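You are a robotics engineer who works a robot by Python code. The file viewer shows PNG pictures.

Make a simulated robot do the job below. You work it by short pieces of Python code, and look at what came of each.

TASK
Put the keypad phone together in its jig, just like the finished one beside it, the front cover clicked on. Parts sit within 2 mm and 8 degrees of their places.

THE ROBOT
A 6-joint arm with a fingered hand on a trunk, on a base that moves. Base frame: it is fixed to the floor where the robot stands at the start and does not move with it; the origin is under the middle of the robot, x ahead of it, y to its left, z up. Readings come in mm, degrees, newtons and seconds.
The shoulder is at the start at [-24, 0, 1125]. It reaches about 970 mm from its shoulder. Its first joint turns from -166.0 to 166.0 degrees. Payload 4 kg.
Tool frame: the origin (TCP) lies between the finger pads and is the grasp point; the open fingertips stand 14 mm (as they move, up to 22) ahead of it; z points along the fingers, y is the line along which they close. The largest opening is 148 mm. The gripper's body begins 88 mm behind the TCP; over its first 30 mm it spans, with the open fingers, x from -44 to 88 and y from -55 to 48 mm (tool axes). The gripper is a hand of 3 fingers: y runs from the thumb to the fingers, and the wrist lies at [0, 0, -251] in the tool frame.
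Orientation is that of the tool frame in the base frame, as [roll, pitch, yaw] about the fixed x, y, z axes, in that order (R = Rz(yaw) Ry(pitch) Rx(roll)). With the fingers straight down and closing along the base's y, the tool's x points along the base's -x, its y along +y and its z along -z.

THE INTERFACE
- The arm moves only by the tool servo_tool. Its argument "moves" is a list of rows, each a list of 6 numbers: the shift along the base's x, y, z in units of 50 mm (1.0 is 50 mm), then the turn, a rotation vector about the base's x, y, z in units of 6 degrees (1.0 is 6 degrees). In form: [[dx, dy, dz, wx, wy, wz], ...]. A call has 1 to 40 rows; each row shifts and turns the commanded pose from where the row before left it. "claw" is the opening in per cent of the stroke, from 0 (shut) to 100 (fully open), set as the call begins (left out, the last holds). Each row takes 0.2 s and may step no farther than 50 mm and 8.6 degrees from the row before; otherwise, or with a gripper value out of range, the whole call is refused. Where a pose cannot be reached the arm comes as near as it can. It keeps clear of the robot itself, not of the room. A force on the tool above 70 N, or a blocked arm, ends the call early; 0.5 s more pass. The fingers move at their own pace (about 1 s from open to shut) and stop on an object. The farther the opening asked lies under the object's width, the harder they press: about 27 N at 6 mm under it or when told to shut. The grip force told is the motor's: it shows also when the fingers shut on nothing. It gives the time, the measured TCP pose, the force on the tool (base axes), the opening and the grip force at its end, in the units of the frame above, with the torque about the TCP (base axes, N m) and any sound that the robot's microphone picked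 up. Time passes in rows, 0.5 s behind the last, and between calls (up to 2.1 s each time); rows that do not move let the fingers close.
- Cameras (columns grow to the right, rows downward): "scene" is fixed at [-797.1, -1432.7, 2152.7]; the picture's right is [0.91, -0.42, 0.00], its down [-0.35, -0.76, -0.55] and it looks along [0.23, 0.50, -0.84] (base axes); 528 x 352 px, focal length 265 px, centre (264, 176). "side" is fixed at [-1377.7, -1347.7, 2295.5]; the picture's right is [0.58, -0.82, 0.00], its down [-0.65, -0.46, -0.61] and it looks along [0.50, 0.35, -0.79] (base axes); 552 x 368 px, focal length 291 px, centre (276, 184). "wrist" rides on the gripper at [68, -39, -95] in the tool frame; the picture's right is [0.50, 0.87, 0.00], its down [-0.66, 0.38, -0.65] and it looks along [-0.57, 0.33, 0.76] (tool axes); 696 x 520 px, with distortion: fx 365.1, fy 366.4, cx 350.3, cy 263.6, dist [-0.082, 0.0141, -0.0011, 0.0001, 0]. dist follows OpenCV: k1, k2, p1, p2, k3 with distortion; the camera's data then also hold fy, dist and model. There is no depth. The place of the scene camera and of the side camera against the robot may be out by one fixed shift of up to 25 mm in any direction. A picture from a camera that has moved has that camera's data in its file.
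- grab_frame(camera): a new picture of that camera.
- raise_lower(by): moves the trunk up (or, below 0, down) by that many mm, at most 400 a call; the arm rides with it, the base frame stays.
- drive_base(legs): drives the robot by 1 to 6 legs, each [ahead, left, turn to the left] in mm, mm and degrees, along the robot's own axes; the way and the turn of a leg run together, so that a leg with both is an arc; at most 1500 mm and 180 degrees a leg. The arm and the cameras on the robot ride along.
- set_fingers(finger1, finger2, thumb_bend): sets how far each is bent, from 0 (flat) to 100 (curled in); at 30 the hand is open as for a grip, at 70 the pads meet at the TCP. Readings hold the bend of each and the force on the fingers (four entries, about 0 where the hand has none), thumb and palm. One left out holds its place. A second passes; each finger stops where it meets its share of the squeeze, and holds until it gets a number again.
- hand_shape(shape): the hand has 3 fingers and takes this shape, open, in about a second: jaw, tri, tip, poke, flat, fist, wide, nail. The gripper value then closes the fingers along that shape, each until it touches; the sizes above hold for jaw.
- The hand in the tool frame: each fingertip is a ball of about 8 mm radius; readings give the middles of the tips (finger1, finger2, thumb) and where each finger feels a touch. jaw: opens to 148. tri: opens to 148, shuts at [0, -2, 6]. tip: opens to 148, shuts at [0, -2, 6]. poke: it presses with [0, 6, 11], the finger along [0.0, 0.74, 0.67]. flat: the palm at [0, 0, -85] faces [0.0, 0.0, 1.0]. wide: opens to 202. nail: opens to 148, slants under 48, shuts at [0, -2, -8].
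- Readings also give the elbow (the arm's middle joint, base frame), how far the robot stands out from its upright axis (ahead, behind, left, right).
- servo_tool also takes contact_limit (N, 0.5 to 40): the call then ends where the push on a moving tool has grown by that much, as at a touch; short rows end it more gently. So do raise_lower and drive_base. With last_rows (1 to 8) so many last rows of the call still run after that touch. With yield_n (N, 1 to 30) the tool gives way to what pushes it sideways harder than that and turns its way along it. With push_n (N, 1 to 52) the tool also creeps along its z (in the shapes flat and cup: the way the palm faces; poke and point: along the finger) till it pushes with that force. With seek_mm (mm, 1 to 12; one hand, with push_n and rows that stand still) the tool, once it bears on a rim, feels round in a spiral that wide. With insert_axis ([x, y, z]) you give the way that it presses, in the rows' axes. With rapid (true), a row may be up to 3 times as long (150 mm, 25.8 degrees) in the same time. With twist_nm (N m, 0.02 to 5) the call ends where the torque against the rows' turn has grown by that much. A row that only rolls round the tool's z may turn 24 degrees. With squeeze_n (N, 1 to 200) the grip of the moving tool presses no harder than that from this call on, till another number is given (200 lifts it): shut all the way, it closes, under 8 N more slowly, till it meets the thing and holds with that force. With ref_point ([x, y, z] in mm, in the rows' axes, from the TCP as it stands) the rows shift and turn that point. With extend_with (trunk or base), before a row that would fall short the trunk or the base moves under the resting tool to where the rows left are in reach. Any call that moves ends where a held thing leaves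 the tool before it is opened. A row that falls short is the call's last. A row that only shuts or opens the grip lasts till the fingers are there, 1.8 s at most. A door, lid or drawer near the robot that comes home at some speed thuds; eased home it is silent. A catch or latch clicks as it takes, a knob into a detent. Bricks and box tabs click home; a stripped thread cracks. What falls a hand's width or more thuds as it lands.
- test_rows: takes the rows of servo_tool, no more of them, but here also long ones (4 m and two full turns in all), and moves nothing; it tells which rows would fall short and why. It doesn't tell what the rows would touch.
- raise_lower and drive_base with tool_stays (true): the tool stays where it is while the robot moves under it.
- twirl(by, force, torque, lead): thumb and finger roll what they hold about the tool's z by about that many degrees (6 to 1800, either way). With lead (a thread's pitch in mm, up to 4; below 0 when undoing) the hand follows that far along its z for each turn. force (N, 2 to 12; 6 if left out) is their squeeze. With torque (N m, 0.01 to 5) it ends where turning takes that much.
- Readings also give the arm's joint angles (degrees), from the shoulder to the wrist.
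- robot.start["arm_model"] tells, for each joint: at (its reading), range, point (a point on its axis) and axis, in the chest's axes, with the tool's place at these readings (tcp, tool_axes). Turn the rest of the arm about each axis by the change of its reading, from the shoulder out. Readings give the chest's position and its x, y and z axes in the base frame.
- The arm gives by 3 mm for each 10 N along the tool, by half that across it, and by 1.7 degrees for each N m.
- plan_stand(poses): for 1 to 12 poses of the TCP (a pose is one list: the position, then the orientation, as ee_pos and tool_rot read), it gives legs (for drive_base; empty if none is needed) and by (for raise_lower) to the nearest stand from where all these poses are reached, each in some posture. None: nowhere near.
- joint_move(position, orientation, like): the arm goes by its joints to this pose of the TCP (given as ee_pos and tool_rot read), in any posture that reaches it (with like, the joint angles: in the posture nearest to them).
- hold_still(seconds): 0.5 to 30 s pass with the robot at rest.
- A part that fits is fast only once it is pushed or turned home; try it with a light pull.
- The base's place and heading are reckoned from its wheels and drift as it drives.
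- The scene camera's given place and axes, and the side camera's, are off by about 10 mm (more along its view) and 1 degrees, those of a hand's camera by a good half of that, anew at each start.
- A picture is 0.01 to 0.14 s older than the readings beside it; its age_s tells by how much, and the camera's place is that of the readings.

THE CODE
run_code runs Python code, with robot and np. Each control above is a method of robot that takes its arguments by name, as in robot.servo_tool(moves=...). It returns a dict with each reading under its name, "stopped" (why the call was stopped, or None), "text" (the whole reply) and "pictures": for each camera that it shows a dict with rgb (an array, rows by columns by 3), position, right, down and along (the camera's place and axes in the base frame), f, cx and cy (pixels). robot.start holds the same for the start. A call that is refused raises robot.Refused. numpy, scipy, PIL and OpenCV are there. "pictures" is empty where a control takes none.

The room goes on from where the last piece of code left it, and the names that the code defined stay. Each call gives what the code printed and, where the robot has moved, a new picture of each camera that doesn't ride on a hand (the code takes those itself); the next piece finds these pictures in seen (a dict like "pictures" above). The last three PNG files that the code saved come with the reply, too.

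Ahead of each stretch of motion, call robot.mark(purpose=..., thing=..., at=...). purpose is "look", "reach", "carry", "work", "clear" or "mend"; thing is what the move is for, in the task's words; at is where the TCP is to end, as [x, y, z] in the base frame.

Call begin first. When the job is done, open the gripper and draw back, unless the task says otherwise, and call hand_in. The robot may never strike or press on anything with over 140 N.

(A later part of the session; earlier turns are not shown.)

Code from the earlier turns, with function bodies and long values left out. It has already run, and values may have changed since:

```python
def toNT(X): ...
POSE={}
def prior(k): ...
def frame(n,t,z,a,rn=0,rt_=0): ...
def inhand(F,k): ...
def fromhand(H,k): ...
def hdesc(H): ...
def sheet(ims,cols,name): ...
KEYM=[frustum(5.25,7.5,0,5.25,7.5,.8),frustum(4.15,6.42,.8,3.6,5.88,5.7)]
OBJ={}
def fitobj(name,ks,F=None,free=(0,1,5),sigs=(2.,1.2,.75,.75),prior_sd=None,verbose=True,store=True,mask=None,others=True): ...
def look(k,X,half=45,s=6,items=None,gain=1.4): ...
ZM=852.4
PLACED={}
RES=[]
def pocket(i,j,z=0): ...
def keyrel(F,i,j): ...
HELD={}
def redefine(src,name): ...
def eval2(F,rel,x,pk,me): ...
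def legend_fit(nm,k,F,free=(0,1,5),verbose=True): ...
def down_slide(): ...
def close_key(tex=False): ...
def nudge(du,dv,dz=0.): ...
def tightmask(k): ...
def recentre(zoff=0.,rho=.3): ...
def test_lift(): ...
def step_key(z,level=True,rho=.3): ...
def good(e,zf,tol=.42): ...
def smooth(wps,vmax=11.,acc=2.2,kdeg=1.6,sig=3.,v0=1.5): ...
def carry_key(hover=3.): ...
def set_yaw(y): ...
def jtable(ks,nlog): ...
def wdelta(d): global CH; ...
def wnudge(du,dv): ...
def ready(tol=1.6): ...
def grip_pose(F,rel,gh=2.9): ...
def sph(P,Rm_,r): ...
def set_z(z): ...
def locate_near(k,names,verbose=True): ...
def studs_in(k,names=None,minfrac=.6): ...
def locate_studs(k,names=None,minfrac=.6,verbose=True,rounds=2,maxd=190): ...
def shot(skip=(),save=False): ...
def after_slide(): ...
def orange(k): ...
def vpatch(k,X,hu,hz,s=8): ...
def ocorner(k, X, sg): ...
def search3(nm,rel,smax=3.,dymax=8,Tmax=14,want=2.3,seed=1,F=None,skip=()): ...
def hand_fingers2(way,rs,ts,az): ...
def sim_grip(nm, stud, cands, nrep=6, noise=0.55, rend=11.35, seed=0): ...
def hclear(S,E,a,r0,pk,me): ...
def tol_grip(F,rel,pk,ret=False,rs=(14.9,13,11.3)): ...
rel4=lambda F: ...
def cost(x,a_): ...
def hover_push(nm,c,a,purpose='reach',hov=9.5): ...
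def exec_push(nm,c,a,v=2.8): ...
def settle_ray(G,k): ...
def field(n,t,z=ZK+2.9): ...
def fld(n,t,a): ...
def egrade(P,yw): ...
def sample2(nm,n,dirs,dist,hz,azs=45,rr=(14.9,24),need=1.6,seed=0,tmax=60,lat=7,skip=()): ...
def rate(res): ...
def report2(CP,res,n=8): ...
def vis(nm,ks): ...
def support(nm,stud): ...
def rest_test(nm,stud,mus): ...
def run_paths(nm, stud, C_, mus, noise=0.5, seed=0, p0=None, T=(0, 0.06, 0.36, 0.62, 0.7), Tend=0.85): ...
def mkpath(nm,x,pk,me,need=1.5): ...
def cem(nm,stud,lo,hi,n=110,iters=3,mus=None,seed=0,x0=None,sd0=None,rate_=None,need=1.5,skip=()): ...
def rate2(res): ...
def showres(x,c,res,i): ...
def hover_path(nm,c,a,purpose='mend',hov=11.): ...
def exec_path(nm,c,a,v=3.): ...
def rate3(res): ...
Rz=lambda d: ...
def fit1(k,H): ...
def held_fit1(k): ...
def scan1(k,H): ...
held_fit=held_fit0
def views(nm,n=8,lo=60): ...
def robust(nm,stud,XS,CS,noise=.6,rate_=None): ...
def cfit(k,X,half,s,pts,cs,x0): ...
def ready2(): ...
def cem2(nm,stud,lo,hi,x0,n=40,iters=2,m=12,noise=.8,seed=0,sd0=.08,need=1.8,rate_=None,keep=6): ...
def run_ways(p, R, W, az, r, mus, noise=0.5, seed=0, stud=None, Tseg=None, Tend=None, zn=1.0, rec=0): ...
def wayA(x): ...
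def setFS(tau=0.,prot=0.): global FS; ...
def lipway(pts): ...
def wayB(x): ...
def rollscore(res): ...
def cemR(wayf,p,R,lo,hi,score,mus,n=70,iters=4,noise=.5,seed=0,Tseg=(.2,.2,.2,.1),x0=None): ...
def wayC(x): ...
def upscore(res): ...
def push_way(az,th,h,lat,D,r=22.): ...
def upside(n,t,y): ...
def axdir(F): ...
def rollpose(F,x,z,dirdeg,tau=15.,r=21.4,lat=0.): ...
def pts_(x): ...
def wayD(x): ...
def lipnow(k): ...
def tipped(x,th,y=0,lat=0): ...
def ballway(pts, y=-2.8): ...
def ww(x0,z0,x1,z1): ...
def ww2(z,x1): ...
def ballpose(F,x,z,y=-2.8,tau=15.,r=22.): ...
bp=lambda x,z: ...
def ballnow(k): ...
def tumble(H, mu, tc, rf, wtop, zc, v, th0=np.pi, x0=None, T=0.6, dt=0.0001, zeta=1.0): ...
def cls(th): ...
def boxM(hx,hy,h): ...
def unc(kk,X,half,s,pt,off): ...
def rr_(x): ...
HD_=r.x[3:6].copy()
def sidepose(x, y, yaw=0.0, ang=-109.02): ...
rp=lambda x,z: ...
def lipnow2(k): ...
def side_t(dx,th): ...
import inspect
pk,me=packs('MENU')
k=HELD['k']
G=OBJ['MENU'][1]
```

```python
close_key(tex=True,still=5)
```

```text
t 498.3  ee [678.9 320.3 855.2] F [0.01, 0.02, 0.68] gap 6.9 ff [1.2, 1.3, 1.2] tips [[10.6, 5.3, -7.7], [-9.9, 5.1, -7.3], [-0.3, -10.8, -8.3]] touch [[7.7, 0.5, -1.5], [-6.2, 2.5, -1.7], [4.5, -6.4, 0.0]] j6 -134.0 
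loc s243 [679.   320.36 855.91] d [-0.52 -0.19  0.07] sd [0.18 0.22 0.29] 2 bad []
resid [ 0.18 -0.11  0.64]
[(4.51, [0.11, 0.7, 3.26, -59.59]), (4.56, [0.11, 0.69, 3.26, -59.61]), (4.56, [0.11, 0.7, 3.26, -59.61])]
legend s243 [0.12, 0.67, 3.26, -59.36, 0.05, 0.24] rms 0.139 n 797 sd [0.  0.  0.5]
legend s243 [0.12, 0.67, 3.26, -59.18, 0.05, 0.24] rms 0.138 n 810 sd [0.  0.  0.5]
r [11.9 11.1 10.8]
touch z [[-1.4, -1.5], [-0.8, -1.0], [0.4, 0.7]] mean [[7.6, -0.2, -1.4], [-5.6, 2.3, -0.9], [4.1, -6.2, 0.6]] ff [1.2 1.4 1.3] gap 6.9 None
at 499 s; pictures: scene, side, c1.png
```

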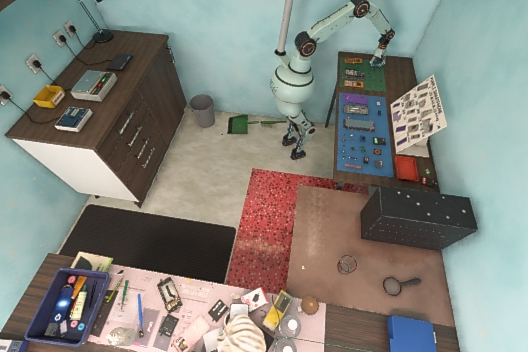

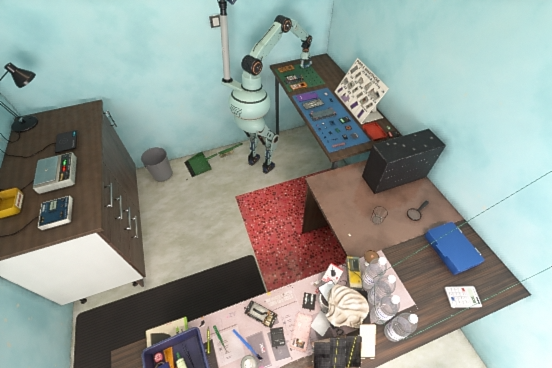

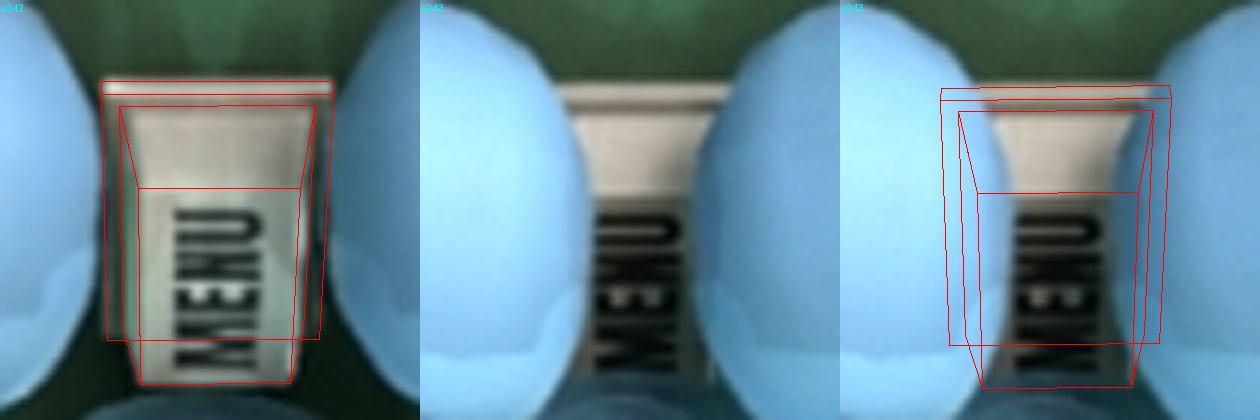

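```python
set_yaw(-60);test_lift()
```

```text
legend s243 [0.11, 0.67, 3.26, -60.0, 0.05, 0.24] rms 0.14 n 799 sd [0. 0.]
t 500.0  ee [677.  320.1 858.3] F [-0.8, 0.3, 0.5] gap 6.9 ff [1.0, 1.1, 1.2] tips [[10.6, 5.3, -7.7], [-9.9, 5.1, -7.3], [-0.3, -10.8, -8.3]] touch [[7.9, -0.2, -0.5], [-6.1, 1.3, -0.8], [4.2, -6.9, -0.8]] j6 -134.0 
loc s244 [678.78 320.37 858.32] d [ 0.15 -0.36  0.5 ] sd [0.17 0.22 0.28] 2 bad []
resid [-0.08 -0.1  -0.01]
legend s244 [0.24, 0.65, 3.26, -60.0, 0.05, 0.24] rms 0.121 n 780 sd [0. 0.]
touch z [[0.2, -0.4], [-0.5, -1.1], [-1.3, -1.2]] mean [[8.2, 0.0, -0.1], [-6.2, 1.4, -0.8], [3.6, -6.0, -1.2]] ff [1.  1.2 1.2] gap 7.0 None
at 501 s; pictures: scene, side, c1.png
```

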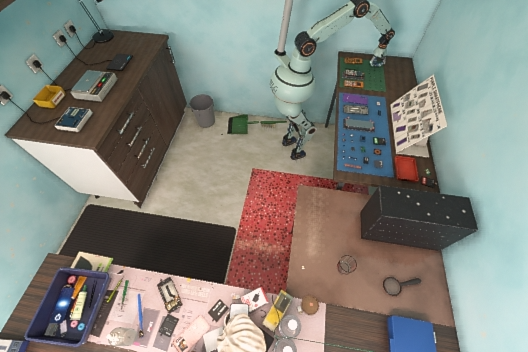

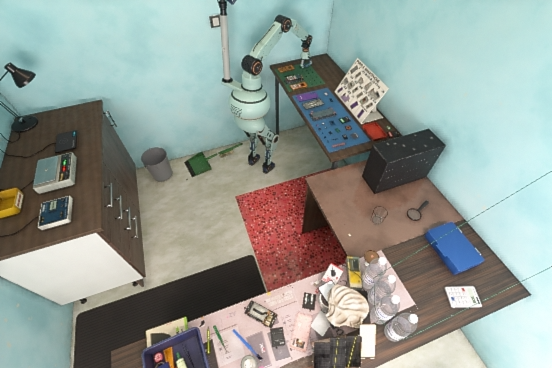

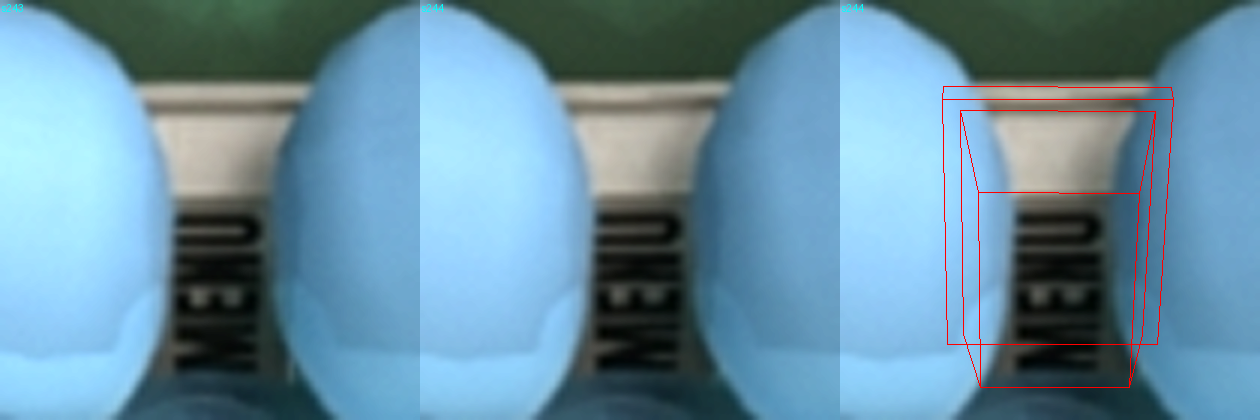

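```python
HELD['a1']=59.;k=carry_key(6)
```

```text
rows 29 vmax 10.0
t 507.2  ee [514.  179.4 890.3] F [0.2, 0.0, -1.0] gap 7.3 ff [1.1, 1.2, 0.9] tips [[9.6, 6.6, -7.7], [-9.9, 5.1, -7.3], [-0.3, -10.8, -8.3]] touch [[7.9, 0.8, 0.4], [-4.6, 2.4, -1.4], [4.3, -6.3, -1.0]] j6 -140.0 
body loc s245 [515.0, 178.89, 890.43] moved [0.21, -0.42, 0.45] rot [0.03, 0.02, -0.16] sd [0.03, 0.08, 0.14] BACK:0.2 TORCH:0.0 8:0.1 #:0.1 3:1.3 0:0.4 6:0.9 9:0.4
resid [-1.12 -1.96  0.45]
WARNING sag 0.25
key vs pocket [-1.23, -2.07, 6.24, -0.04, 0.01, 0.23] in hand [0.19, 0.79, 3.51, -60.0, 0.05, 0.24] rms 0.109 touch True
floor 2.9
at 507 s; pictures: scene, side, c1.png
```

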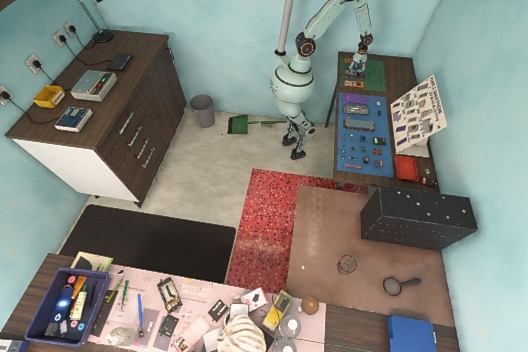

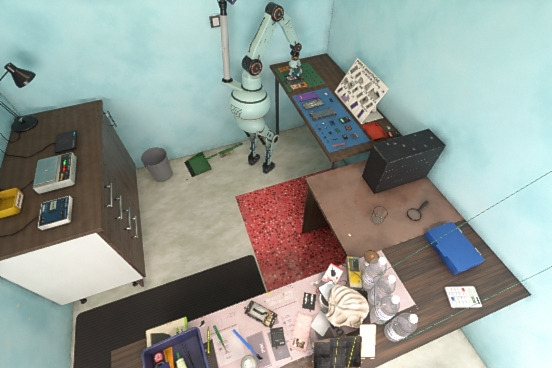

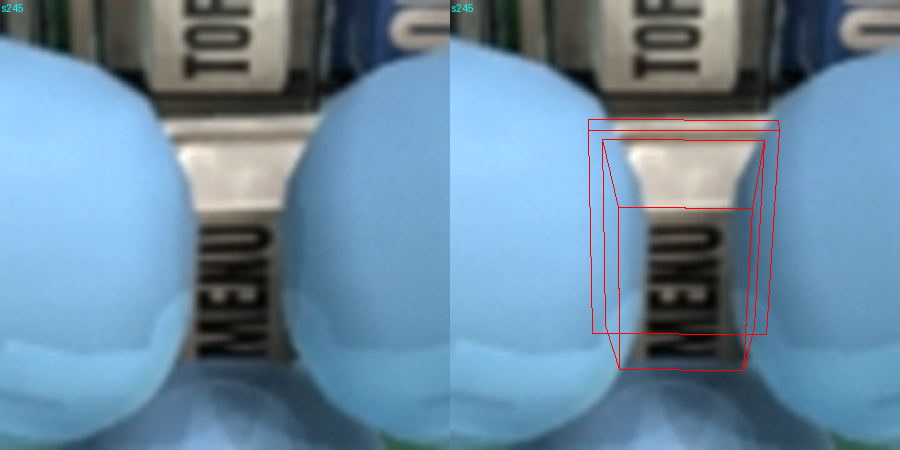

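```python
RES[:]=RES[-1:];HELD['r0']=0
F=legend_fit('MENU',k,fromhand(HELD['H'],k))
F,e=step_key(3.1); k=HELD['kl']; print(good(e,2.1))
F2=legend_fit('MENU',k,F)
sheet([look(k,F[0],45,8,items=[],gain=1.8),look(k,F[0],45,8,items=[(KEYM,F)],gain=1.8)],2,'c1.png')
```

```text
legend s245 [0.19, 0.79, 3.51, -58.84, 0.04, 0.24] rms 0.105 n 838 sd [0.  0.  0.4]
delta [ 1.2  2.1 -3.1]
t 507.9  ee [516.1 180.4 886.6] F [-0.2, 1.0, -0.1] gap 7.3 ff [1.0, 1.2, 0.8] tips [[9.6, 6.6, -7.7], [-9.9, 5.1, -7.3], [-0.3, -10.8, -8.3]] touch [[7.7, 0.1, 0.4], [-4.7, 3.0, -0.2], [4.0, -5.7, -1.1]] j6 -139.8 
body loc s246 [516.78, 180.62, 886.63] moved [0.17, -0.46, 0.4] rot [0.02, -0.01, -0.13] sd [0.03, 0.08, 0.14] BACK:0.1 TORCH:0.2 8:0.1 #:0.1 3:1.4 0:0.2 6:0.9 9:0.4
resid [ 0.26 -0.16 -0.33]
WARNING sag 1.25
key vs pocket [-5.43, 0.26, 1.2, -0.01, 0.0, 0.31] in hand [2.67, 6.21, 4.77, -60.0, 0.05, 0.24] rms 0.004 touch True
False
legend s246 [2.67, 6.21, 4.77, -60.0, 0.05, 0.24] rms nan n 0 sd [nan nan nan]
at 508 s; pictures: scene, side, c1.png
```

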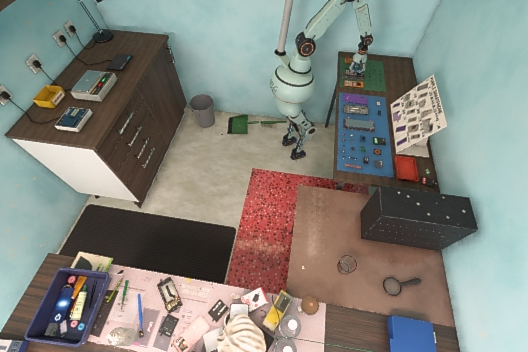

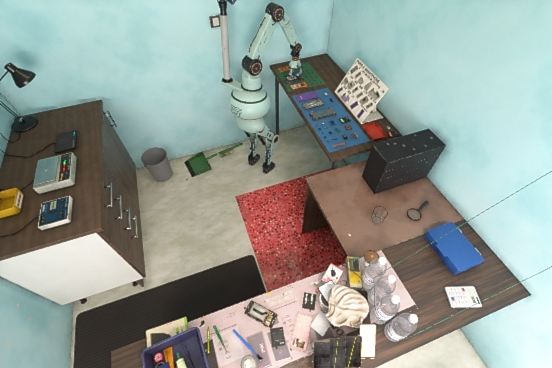

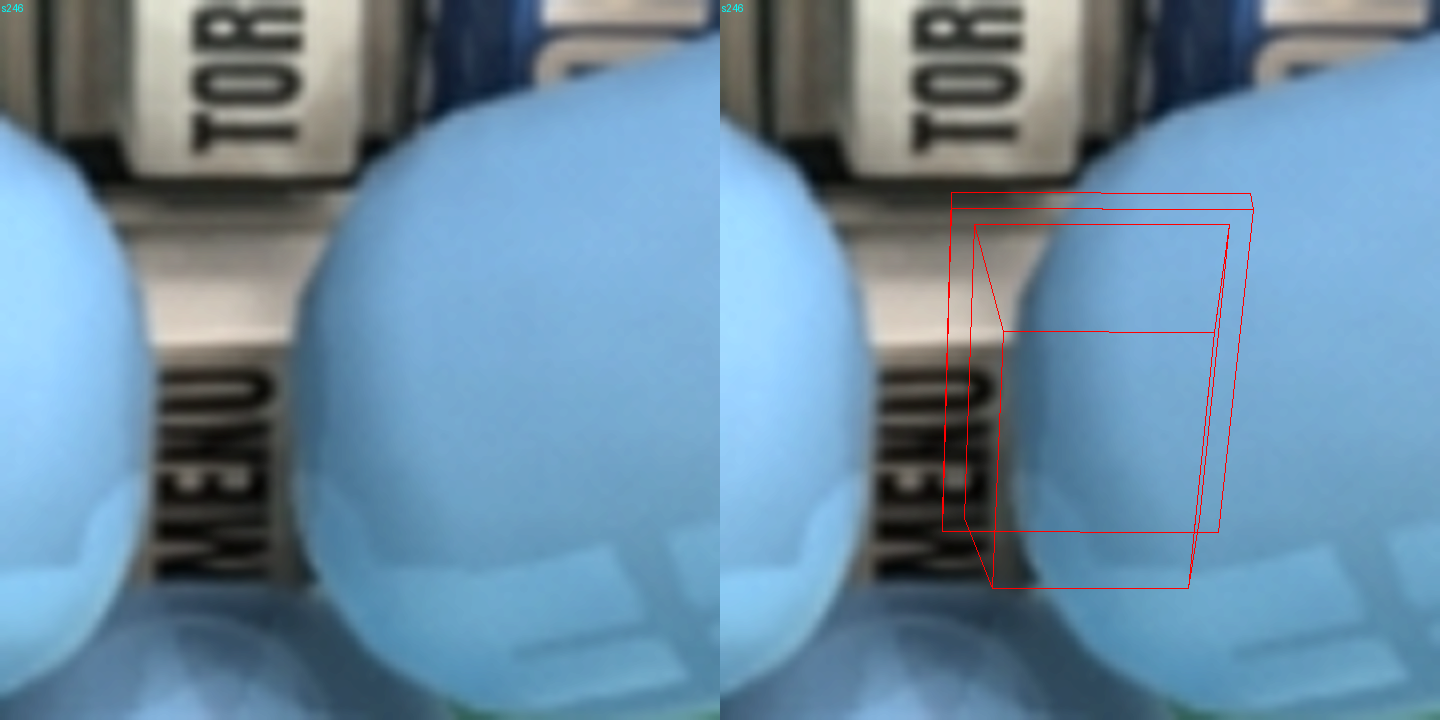

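```python
H=(np.array([.19,.79,3.51]),HELD['H'][1])
F=legend_fit('MENU',k,fromhand(H,k),free=(0,1));F2=legend_fit('MENU',k,F)
print(keyrel(F,0,0).round(2),keyrel(F2,0,0).round(2))
sheet([look(k,F[0],45,8,items=[],gain=1.8),look(k,F[0],45,8,items=[(KEYM,F),(KEYM,pocket(1,0,.45)) if 0 else OBJ['TORCH']],gain=1.8),look('s244',fromhand(H,'s244')[0],45,8,items=[],gain=1.8),look('s245',fromhand(H,'s245')[0],45,8,items=[],gain=1.8)],2,'c1.png')
print({n:keyrel(OBJ[n][1],*PLACED[n]).round(2).tolist()[:4] for n in PLACED})
```

```text
legend s246 [0.19, 0.79, 3.51, -60.0, 0.05, 0.24] rms 0.108 n 838 sd [0. 0.]
legend s246 [0.2, 0.8, 3.51, -58.75, 0.04, 0.24] rms 0.104 n 838 sd [0.  0.  0.4]
[ 0.5 -0.3  2.4 -0.   0.   0.3] [ 0.5 -0.3  2.4  1.2 -0.   0.3]
{'END': [0.36, 0.17, 0.45, 0.17], '7': [0.15, -0.13, 0.31, -0.16], 'BACK': [0.25, -0.18, 0.45, 0.51], '2': [0.21, -0.17, 0.45, 1.71], 'TORCH': [-0.01, -0.34, 0.45, 0.41], '8': [-0.04, 0.2, 0.45, 1.49], 'OK': [0.36, -0.1, 0.45, 0.55], '5': [0.34, -0.37, 0.45, -0.37], '#': [-0.41, -0.34, 0.45, 0.04], '*': [0.17, 0.2, 0.45, -0.3], '3': [-0.08, 0.25, 0.45, 0.79], '0': [0.09, 0.31, 0.45, -0.95], 'CALL': [-0.17, 0.36, 0.45, -0.32], '4': [-0.27, 0.01, 0.45, -0.44], '1': [0.44, 0.54, 0.45, 0.65], '6': [-0.08, 0.01, 0.45, -0.51], '9': [-0.27, 0.37, 0.45, -0.55]}
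at 508 s; pictures: c1.png
```

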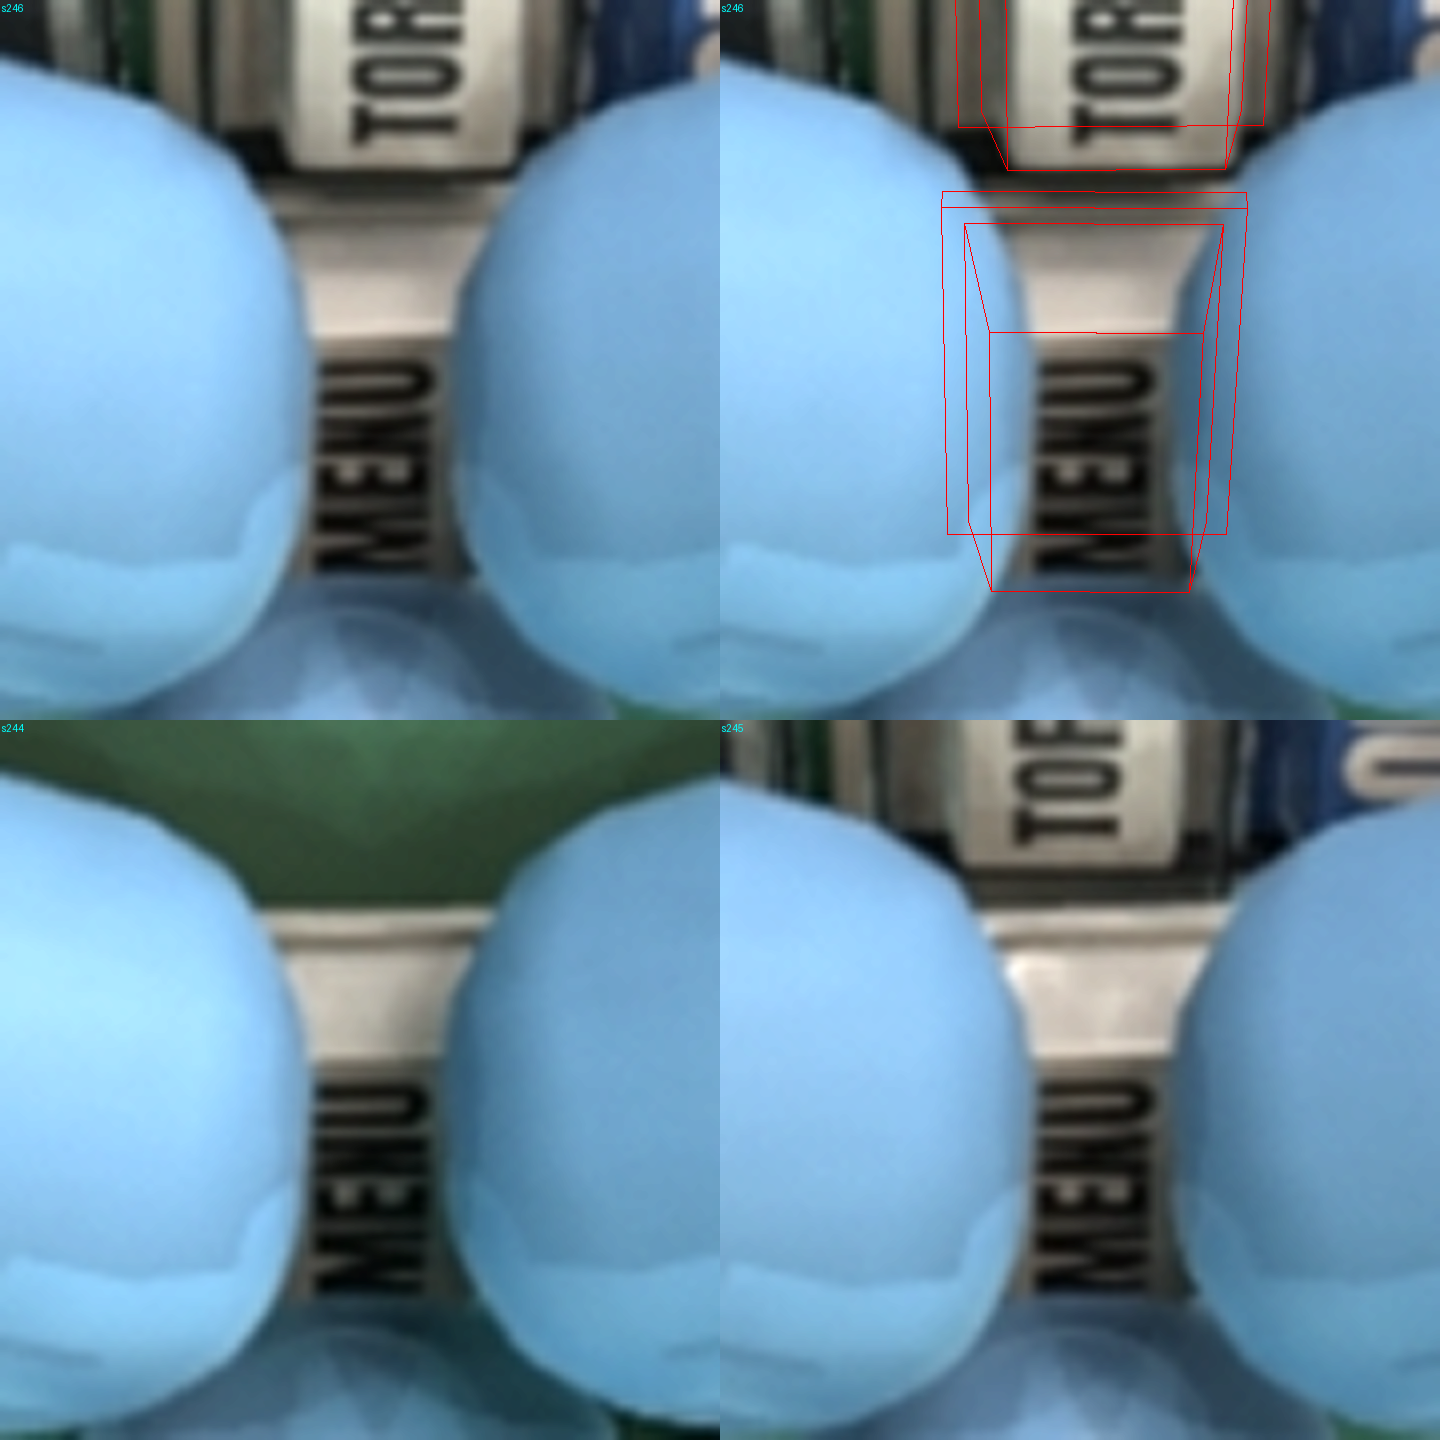

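```python
HELD['H']=inhand(F,k);HELD['kl']=k
src=inspect.getsource(held_fit).replace("for dz in (0,.6,1.2)","for dz in (0,.3)");redefine(src,'held_fit')
F,e=nudge(-.55,.25,0.);k=HELD['kl'];print(good(e,2.1))
sheet([look(k,F[0],45,8,items=[],gain=1.8),look(k,F[0],45,8,items=[(KEYM,F),OBJ['TORCH']],gain=1.8)],2,'c1.png')
```

```text
t 508.4  ee [515.4 182.3 885.2] F [-0.8, -0.1, -0.8] gap 7.3 ff [1.0, 1.0, 1.1] tips [[9.3, 6.4, -8.2], [-9.9, 5.1, -7.3], [-0.3, -10.8, -8.3]] touch [[7.4, 0.1, -1.3], [-5.8, 2.7, -0.9], [3.6, -5.4, -1.2]] j6 -139.7 
body loc s247 [515.68, 181.39, 886.34] moved [0.22, -0.44, 0.53] rot [-0.01, -0.02, -0.05] sd [0.03, 0.08, 0.13] BACK:0.1 TORCH:0.1 8:0.0 #:0.1 3:1.4 0:0.1 6:1.0 9:0.4
resid [-0.2   0.24 -0.41]
key vs pocket [-0.57, 0.43, 2.15, -0.01, 0.05, 0.28] in hand [0.19, 0.76, 3.51, -60.0, 0.05, 0.24] rms 0.112 touch True
False
at 508 s; pictures: scene, side, c1.png
```

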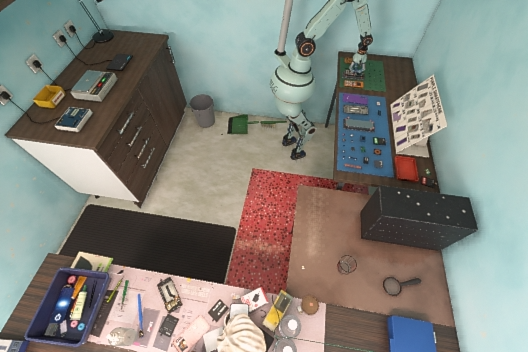

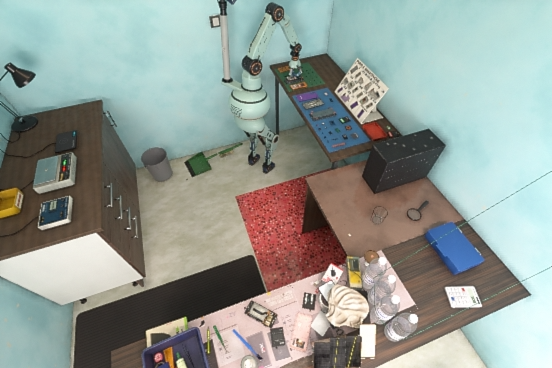

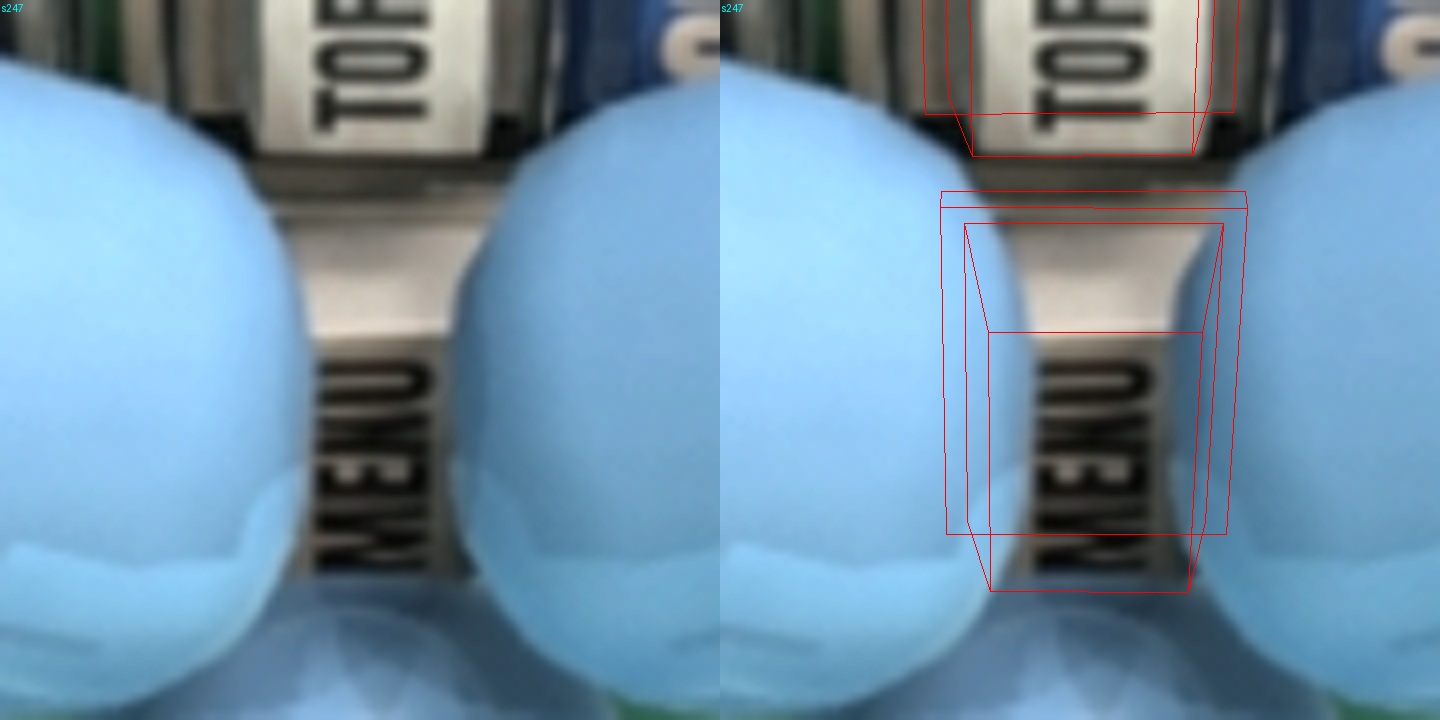

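```python
F,e=nudge(.3,-.2,0.1);k=HELD['kl'];print(good(e,2.1))
sheet([look(k,F[0],45,8,items=[],gain=1.8),look(k,F[0],45,8,items=[(KEYM,F),OBJ['TORCH']],gain=1.8)],2,'c1.png')
```

```text
t 508.8  ee [515.5 181.  888.4] F [0.1, 0.1, 0.1] gap 7.3 ff [1.1, 1.0, 1.0] tips [[9.3, 6.4, -8.2], [-9.9, 5.1, -7.3], [-0.3, -10.8, -8.3]] touch [[7.5, -0.5, -0.1], [-4.6, 2.2, -0.3], [3.9, -5.7, -1.4]] j6 -139.7 
body loc s248 [516.67, 181.61, 886.41] moved [0.11, -0.4, 0.25] rot [0.02, -0.02, -0.17] sd [0.03, 0.08, 0.13] BACK:0.1 TORCH:0.2 8:0.1 #:0.1 3:1.4 0:0.3 6:1.0 9:0.4
resid [ 0.38  0.5  -0.33]
key vs pocket [0.42, 0.66, 2.22, -0.01, -0.03, 0.25] in hand [0.19, 0.76, 3.51, -60.0, 0.05, 0.24] rms 0.115 touch True
False
at 509 s; pictures: scene, side, c1.png
```

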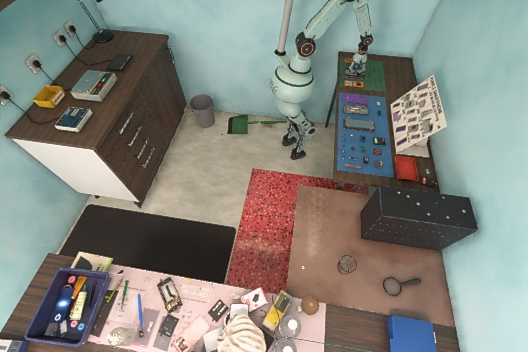

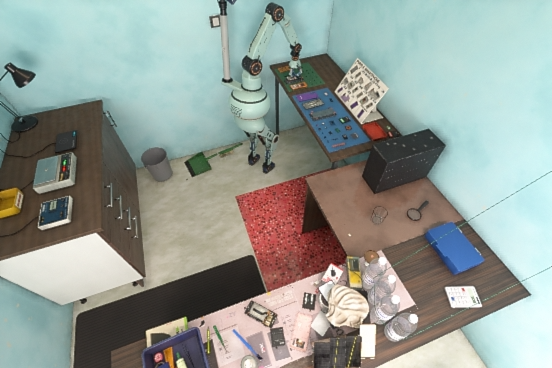

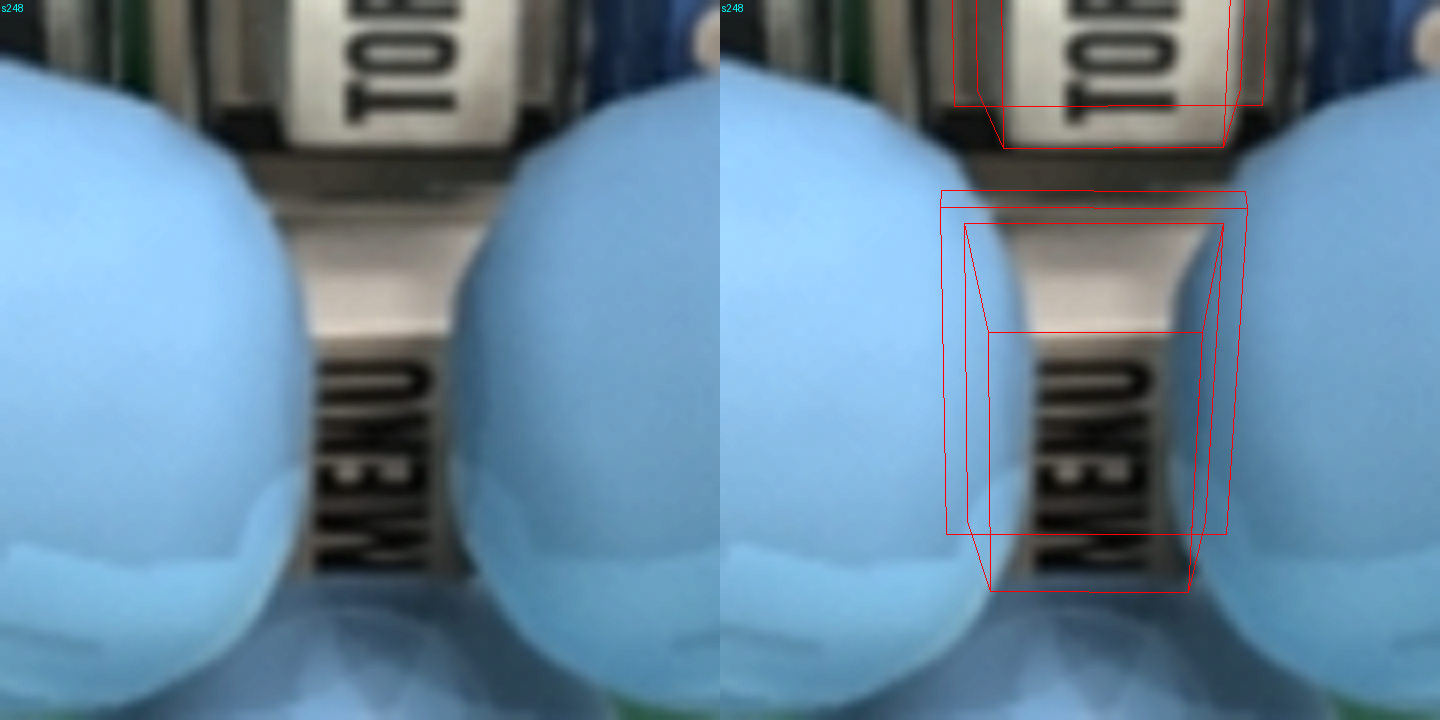

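```python
F,e=nudge(-.2,-.5,0.);k=HELD['kl'];print(good(e,2.1))
sheet([look(k,F[0],45,8,items=[],gain=1.8),look(k,F[0],45,8,items=[(KEYM,F),OBJ['TORCH']],gain=1.8)],2,'c1.png')
```

```text
t 509.2  ee [516.1 183.1 886.8] F [-0.1, -0.3, -0.4] gap 7.3 ff [1.1, 1.1, 1.1] tips [[9.3, 6.4, -8.2], [-9.9, 5.1, -7.3], [-0.3, -10.8, -8.3]] touch [[8.1, 0.1, -0.2], [-5.8, 2.1, 0.0], [4.1, -5.8, -1.1]] j6 -139.5 
body loc s249 [516.62, 182.56, 887.41] moved [0.17, -0.36, 0.39] rot [-0.01, -0.01, -0.05] sd [0.02, 0.08, 0.13] BACK:0.1 2:0.5 TORCH:0.2 5:0.0 #:0.1 3:1.5 0:0.0 6:0.9 9:0.4
resid [0.42 1.55 0.54]
key vs pocket [0.34, 1.61, 3.22, 0.02, 0.03, 0.28] in hand [0.19, 0.76, 3.51, -60.0, 0.05, 0.24] rms 0.113 touch True
False
at 509 s; pictures: scene, side, c1.png
```

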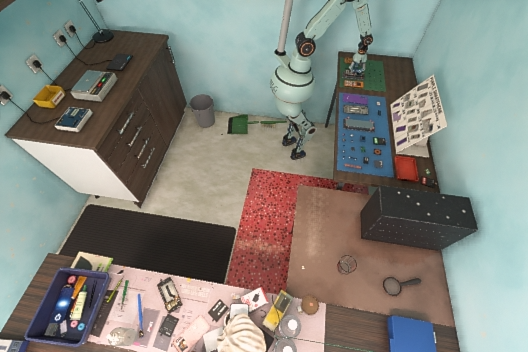

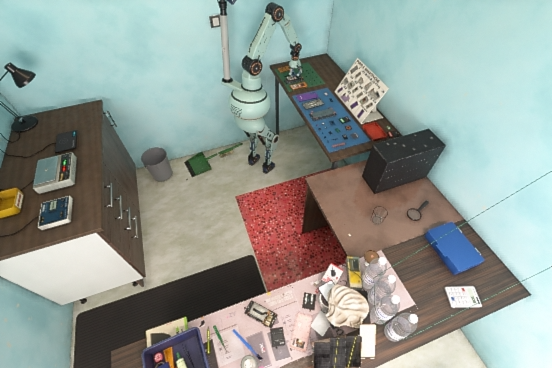

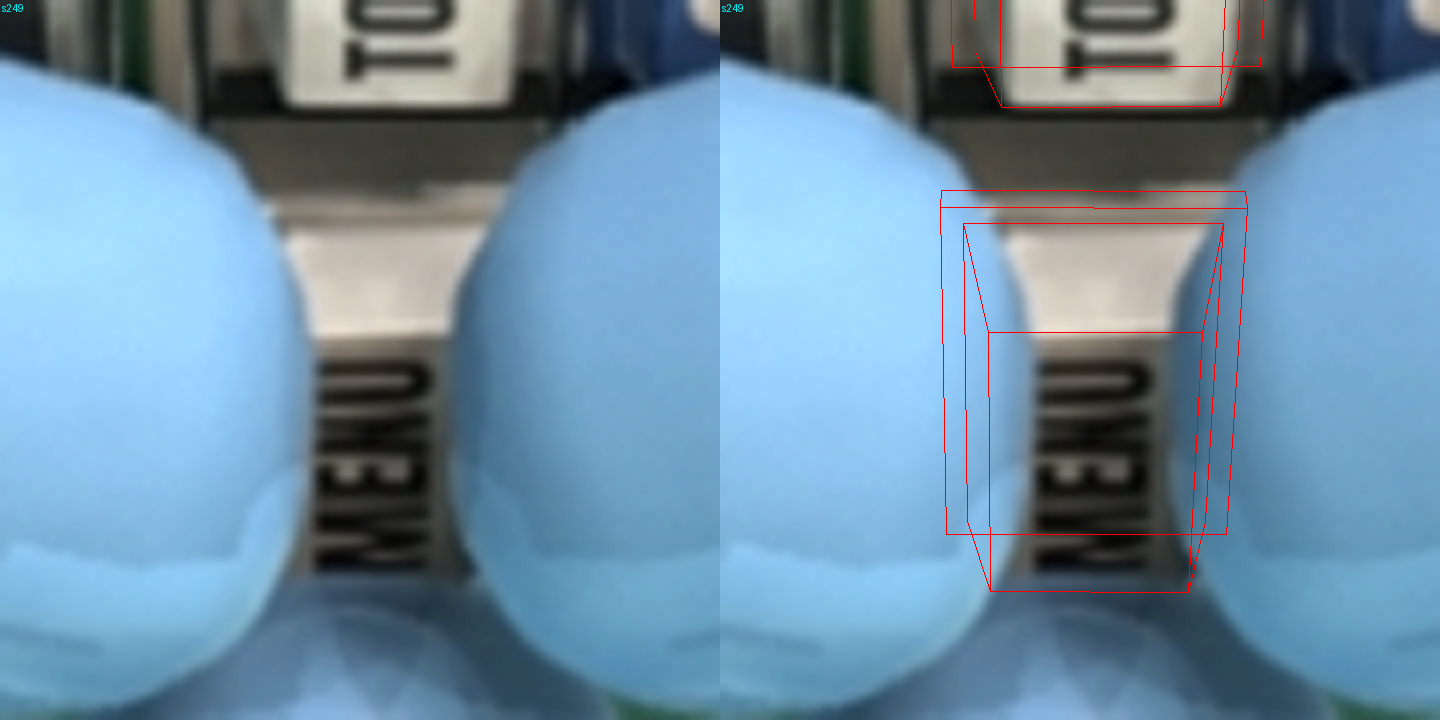

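```python
print([toNT(r[0]).round(2) for r in RES])
HELD['r0']=1
F,e=step_key(2.7,rho=.5);k=HELD['kl'];print(good(e,2.1))
sheet([look(k,F[0],45,8,items=[],gain=1.8),look(k,F[0],45,8,items=[(KEYM,F),OBJ['TORCH']],gain=1.8)],2,'c1.png')
```

```text
[array([ 749.3,   97. , 1013.4]), array([ 749.8,   96.7, 1012.7]), array([ 749.2,   97.2, 1012.4]), array([ 750. ,   97.6, 1012.4]), array([ 750.1,   99.1, 1013.4])]
delta [-0.2 -0.9 -0.2]
t 509.7  ee [515.9 181.5 887.5] F [0.2, -0.2, -0.3] gap 7.3 ff [1.1, 1.0, 1.0] tips [[9.3, 6.4, -8.2], [-9.9, 5.1, -7.3], [-0.3, -10.8, -8.3]] touch [[8.1, -0.4, -1.4], [-4.4, 2.0, 0.0], [4.2, -5.4, -0.7]] j6 -139.7 
body loc s250 [515.61, 181.48, 887.44] moved [0.14, -0.36, 0.3] rot [-0.01, -0.04, -0.07] sd [0.03, 0.08, 0.13] BACK:0.1 TORCH:0.2 8:0.1 #:0.0 3:1.4 0:0.0 6:0.9 9:0.5
resid [-0.31  1.14  0.63]
key vs pocket [-0.64, 0.51, 3.26, 0.01, -0.0, 0.3] in hand [0.19, 0.76, 3.51, -60.0, 0.05, 0.24] rms 0.113 touch True
False
at 510 s; pictures: scene, side, c1.png
```

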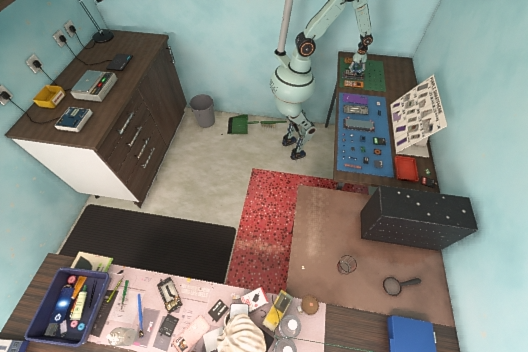

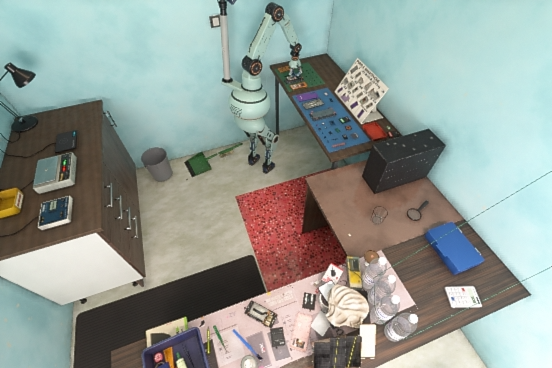

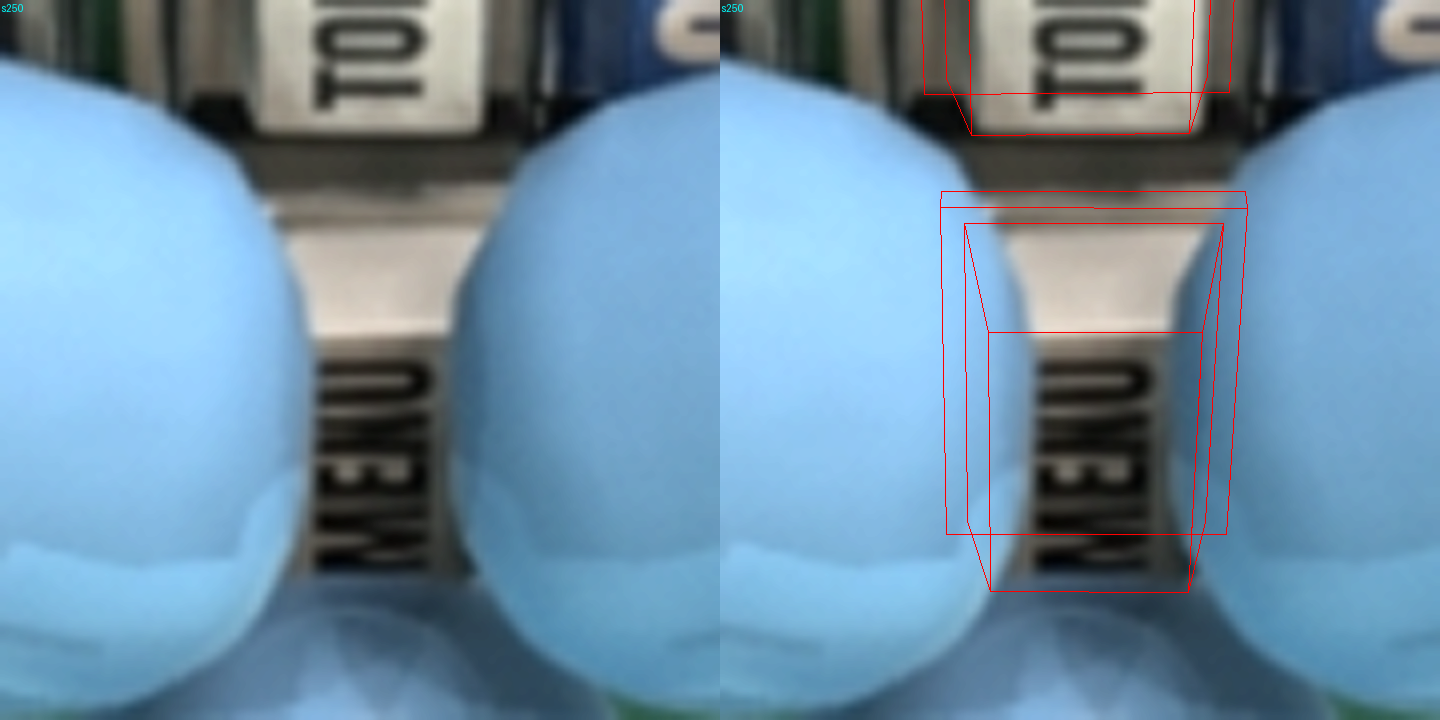

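```python
F,e=nudge(.4,-.5,-.6);k=HELD['kl'];print(good(e,2.1))
sheet([look(k,F[0],45,8,items=[],gain=1.8),look(k,F[0],45,8,items=[(KEYM,F),OBJ['TORCH']],gain=1.8)],2,'c1.png')
```

```text
t 510.4  ee [516.  181.7 886.4] F [-0.2, -0.5, 0.2] gap 7.3 ff [1.1, 1.1, 1.1] tips [[9.3, 6.4, -8.2], [-9.9, 5.1, -7.3], [-0.3, -10.8, -8.3]] touch [[8.1, 0.5, -0.6], [-5.1, 2.1, 0.8], [3.9, -6.1, -1.6]] j6 -139.8 
body loc s251 [516.85, 180.79, 886.33] moved [0.16, -0.41, 0.35] rot [0.01, -0.02, -0.06] sd [0.03, 0.08, 0.13] BACK:0.1 TORCH:0.1 8:0.1 #:0.1 3:1.4 0:0.2 6:0.9 9:0.4
resid [0.46 0.82 0.1 ]
key vs pocket [0.6, -0.15, 2.14, -0.01, 0.01, 0.32] in hand [0.19, 0.76, 3.51, -60.0, 0.05, 0.24] rms 0.116 touch True
False
at 510 s; pictures: scene, side, c1.png
```

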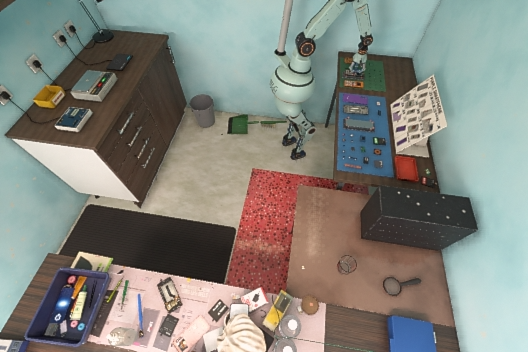

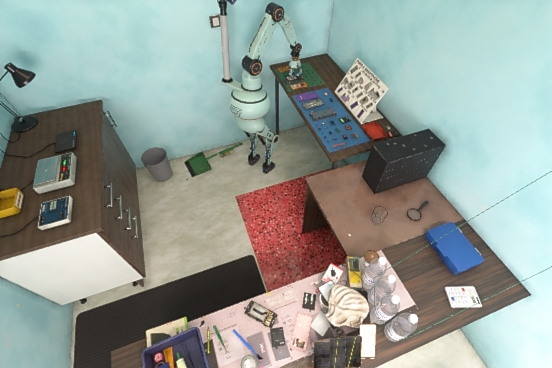

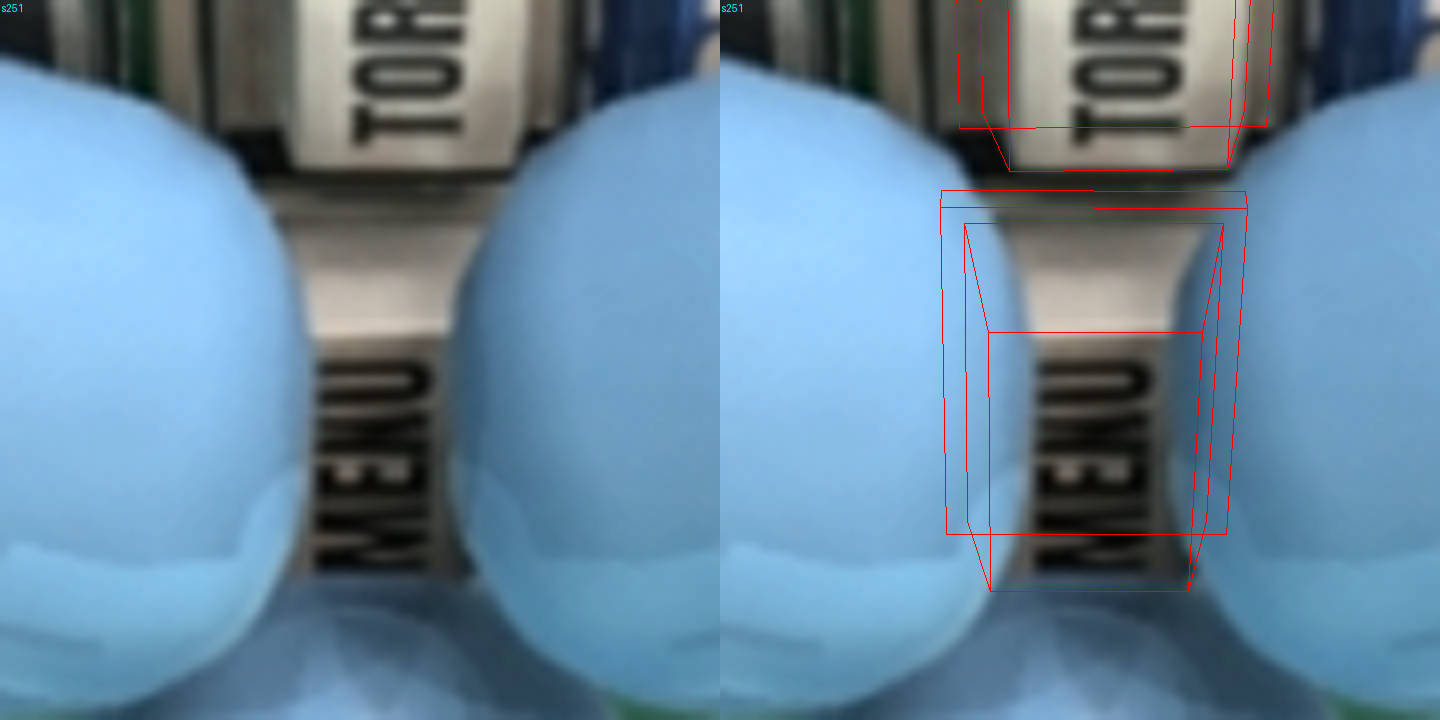

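```python
F,e=wnudge(-.5,.1);k=HELD['kl'];print(good(e,2.1))
sheet([look(k,F[0],45,8,items=[],gain=1.8),look(k,F[0],45,8,items=[(KEYM,F),OBJ['TORCH']],gain=1.8)],2,'c1.png')
```

```text
wrist [ 0.1  0.1 -0.1] dz 0.0
t 510.6  ee [515.9 181.7 886.4] F [0.2, -0.2, 0.1] gap 7.3 ff [1.0, 1.0, 1.1] tips [[9.3, 6.4, -8.2], [-9.9, 5.1, -7.3], [-0.3, -10.8, -8.3]] touch [[8.7, 0.1, -1.6], [-5.1, 1.7, 0.0], [4.1, -5.8, -1.3]] j6 -139.9 
body loc s252 [516.83, 180.67, 886.27] moved [0.16, -0.41, 0.36] rot [0.01, -0.02, -0.06] sd [0.03, 0.08, 0.13] BACK:0.1 TORCH:0.2 8:0.1 #:0.0 3:1.4 0:0.1 6:0.9 9:0.5
resid [0.82 0.52 0.04]
key vs pocket [0.59, -0.27, 2.08, -0.0, 0.01, 0.32] in hand [0.19, 0.75, 3.51, -60.0, 0.05, 0.24] rms 0.114 touch True
False
at 511 s; pictures: scene, side, c1.png
```

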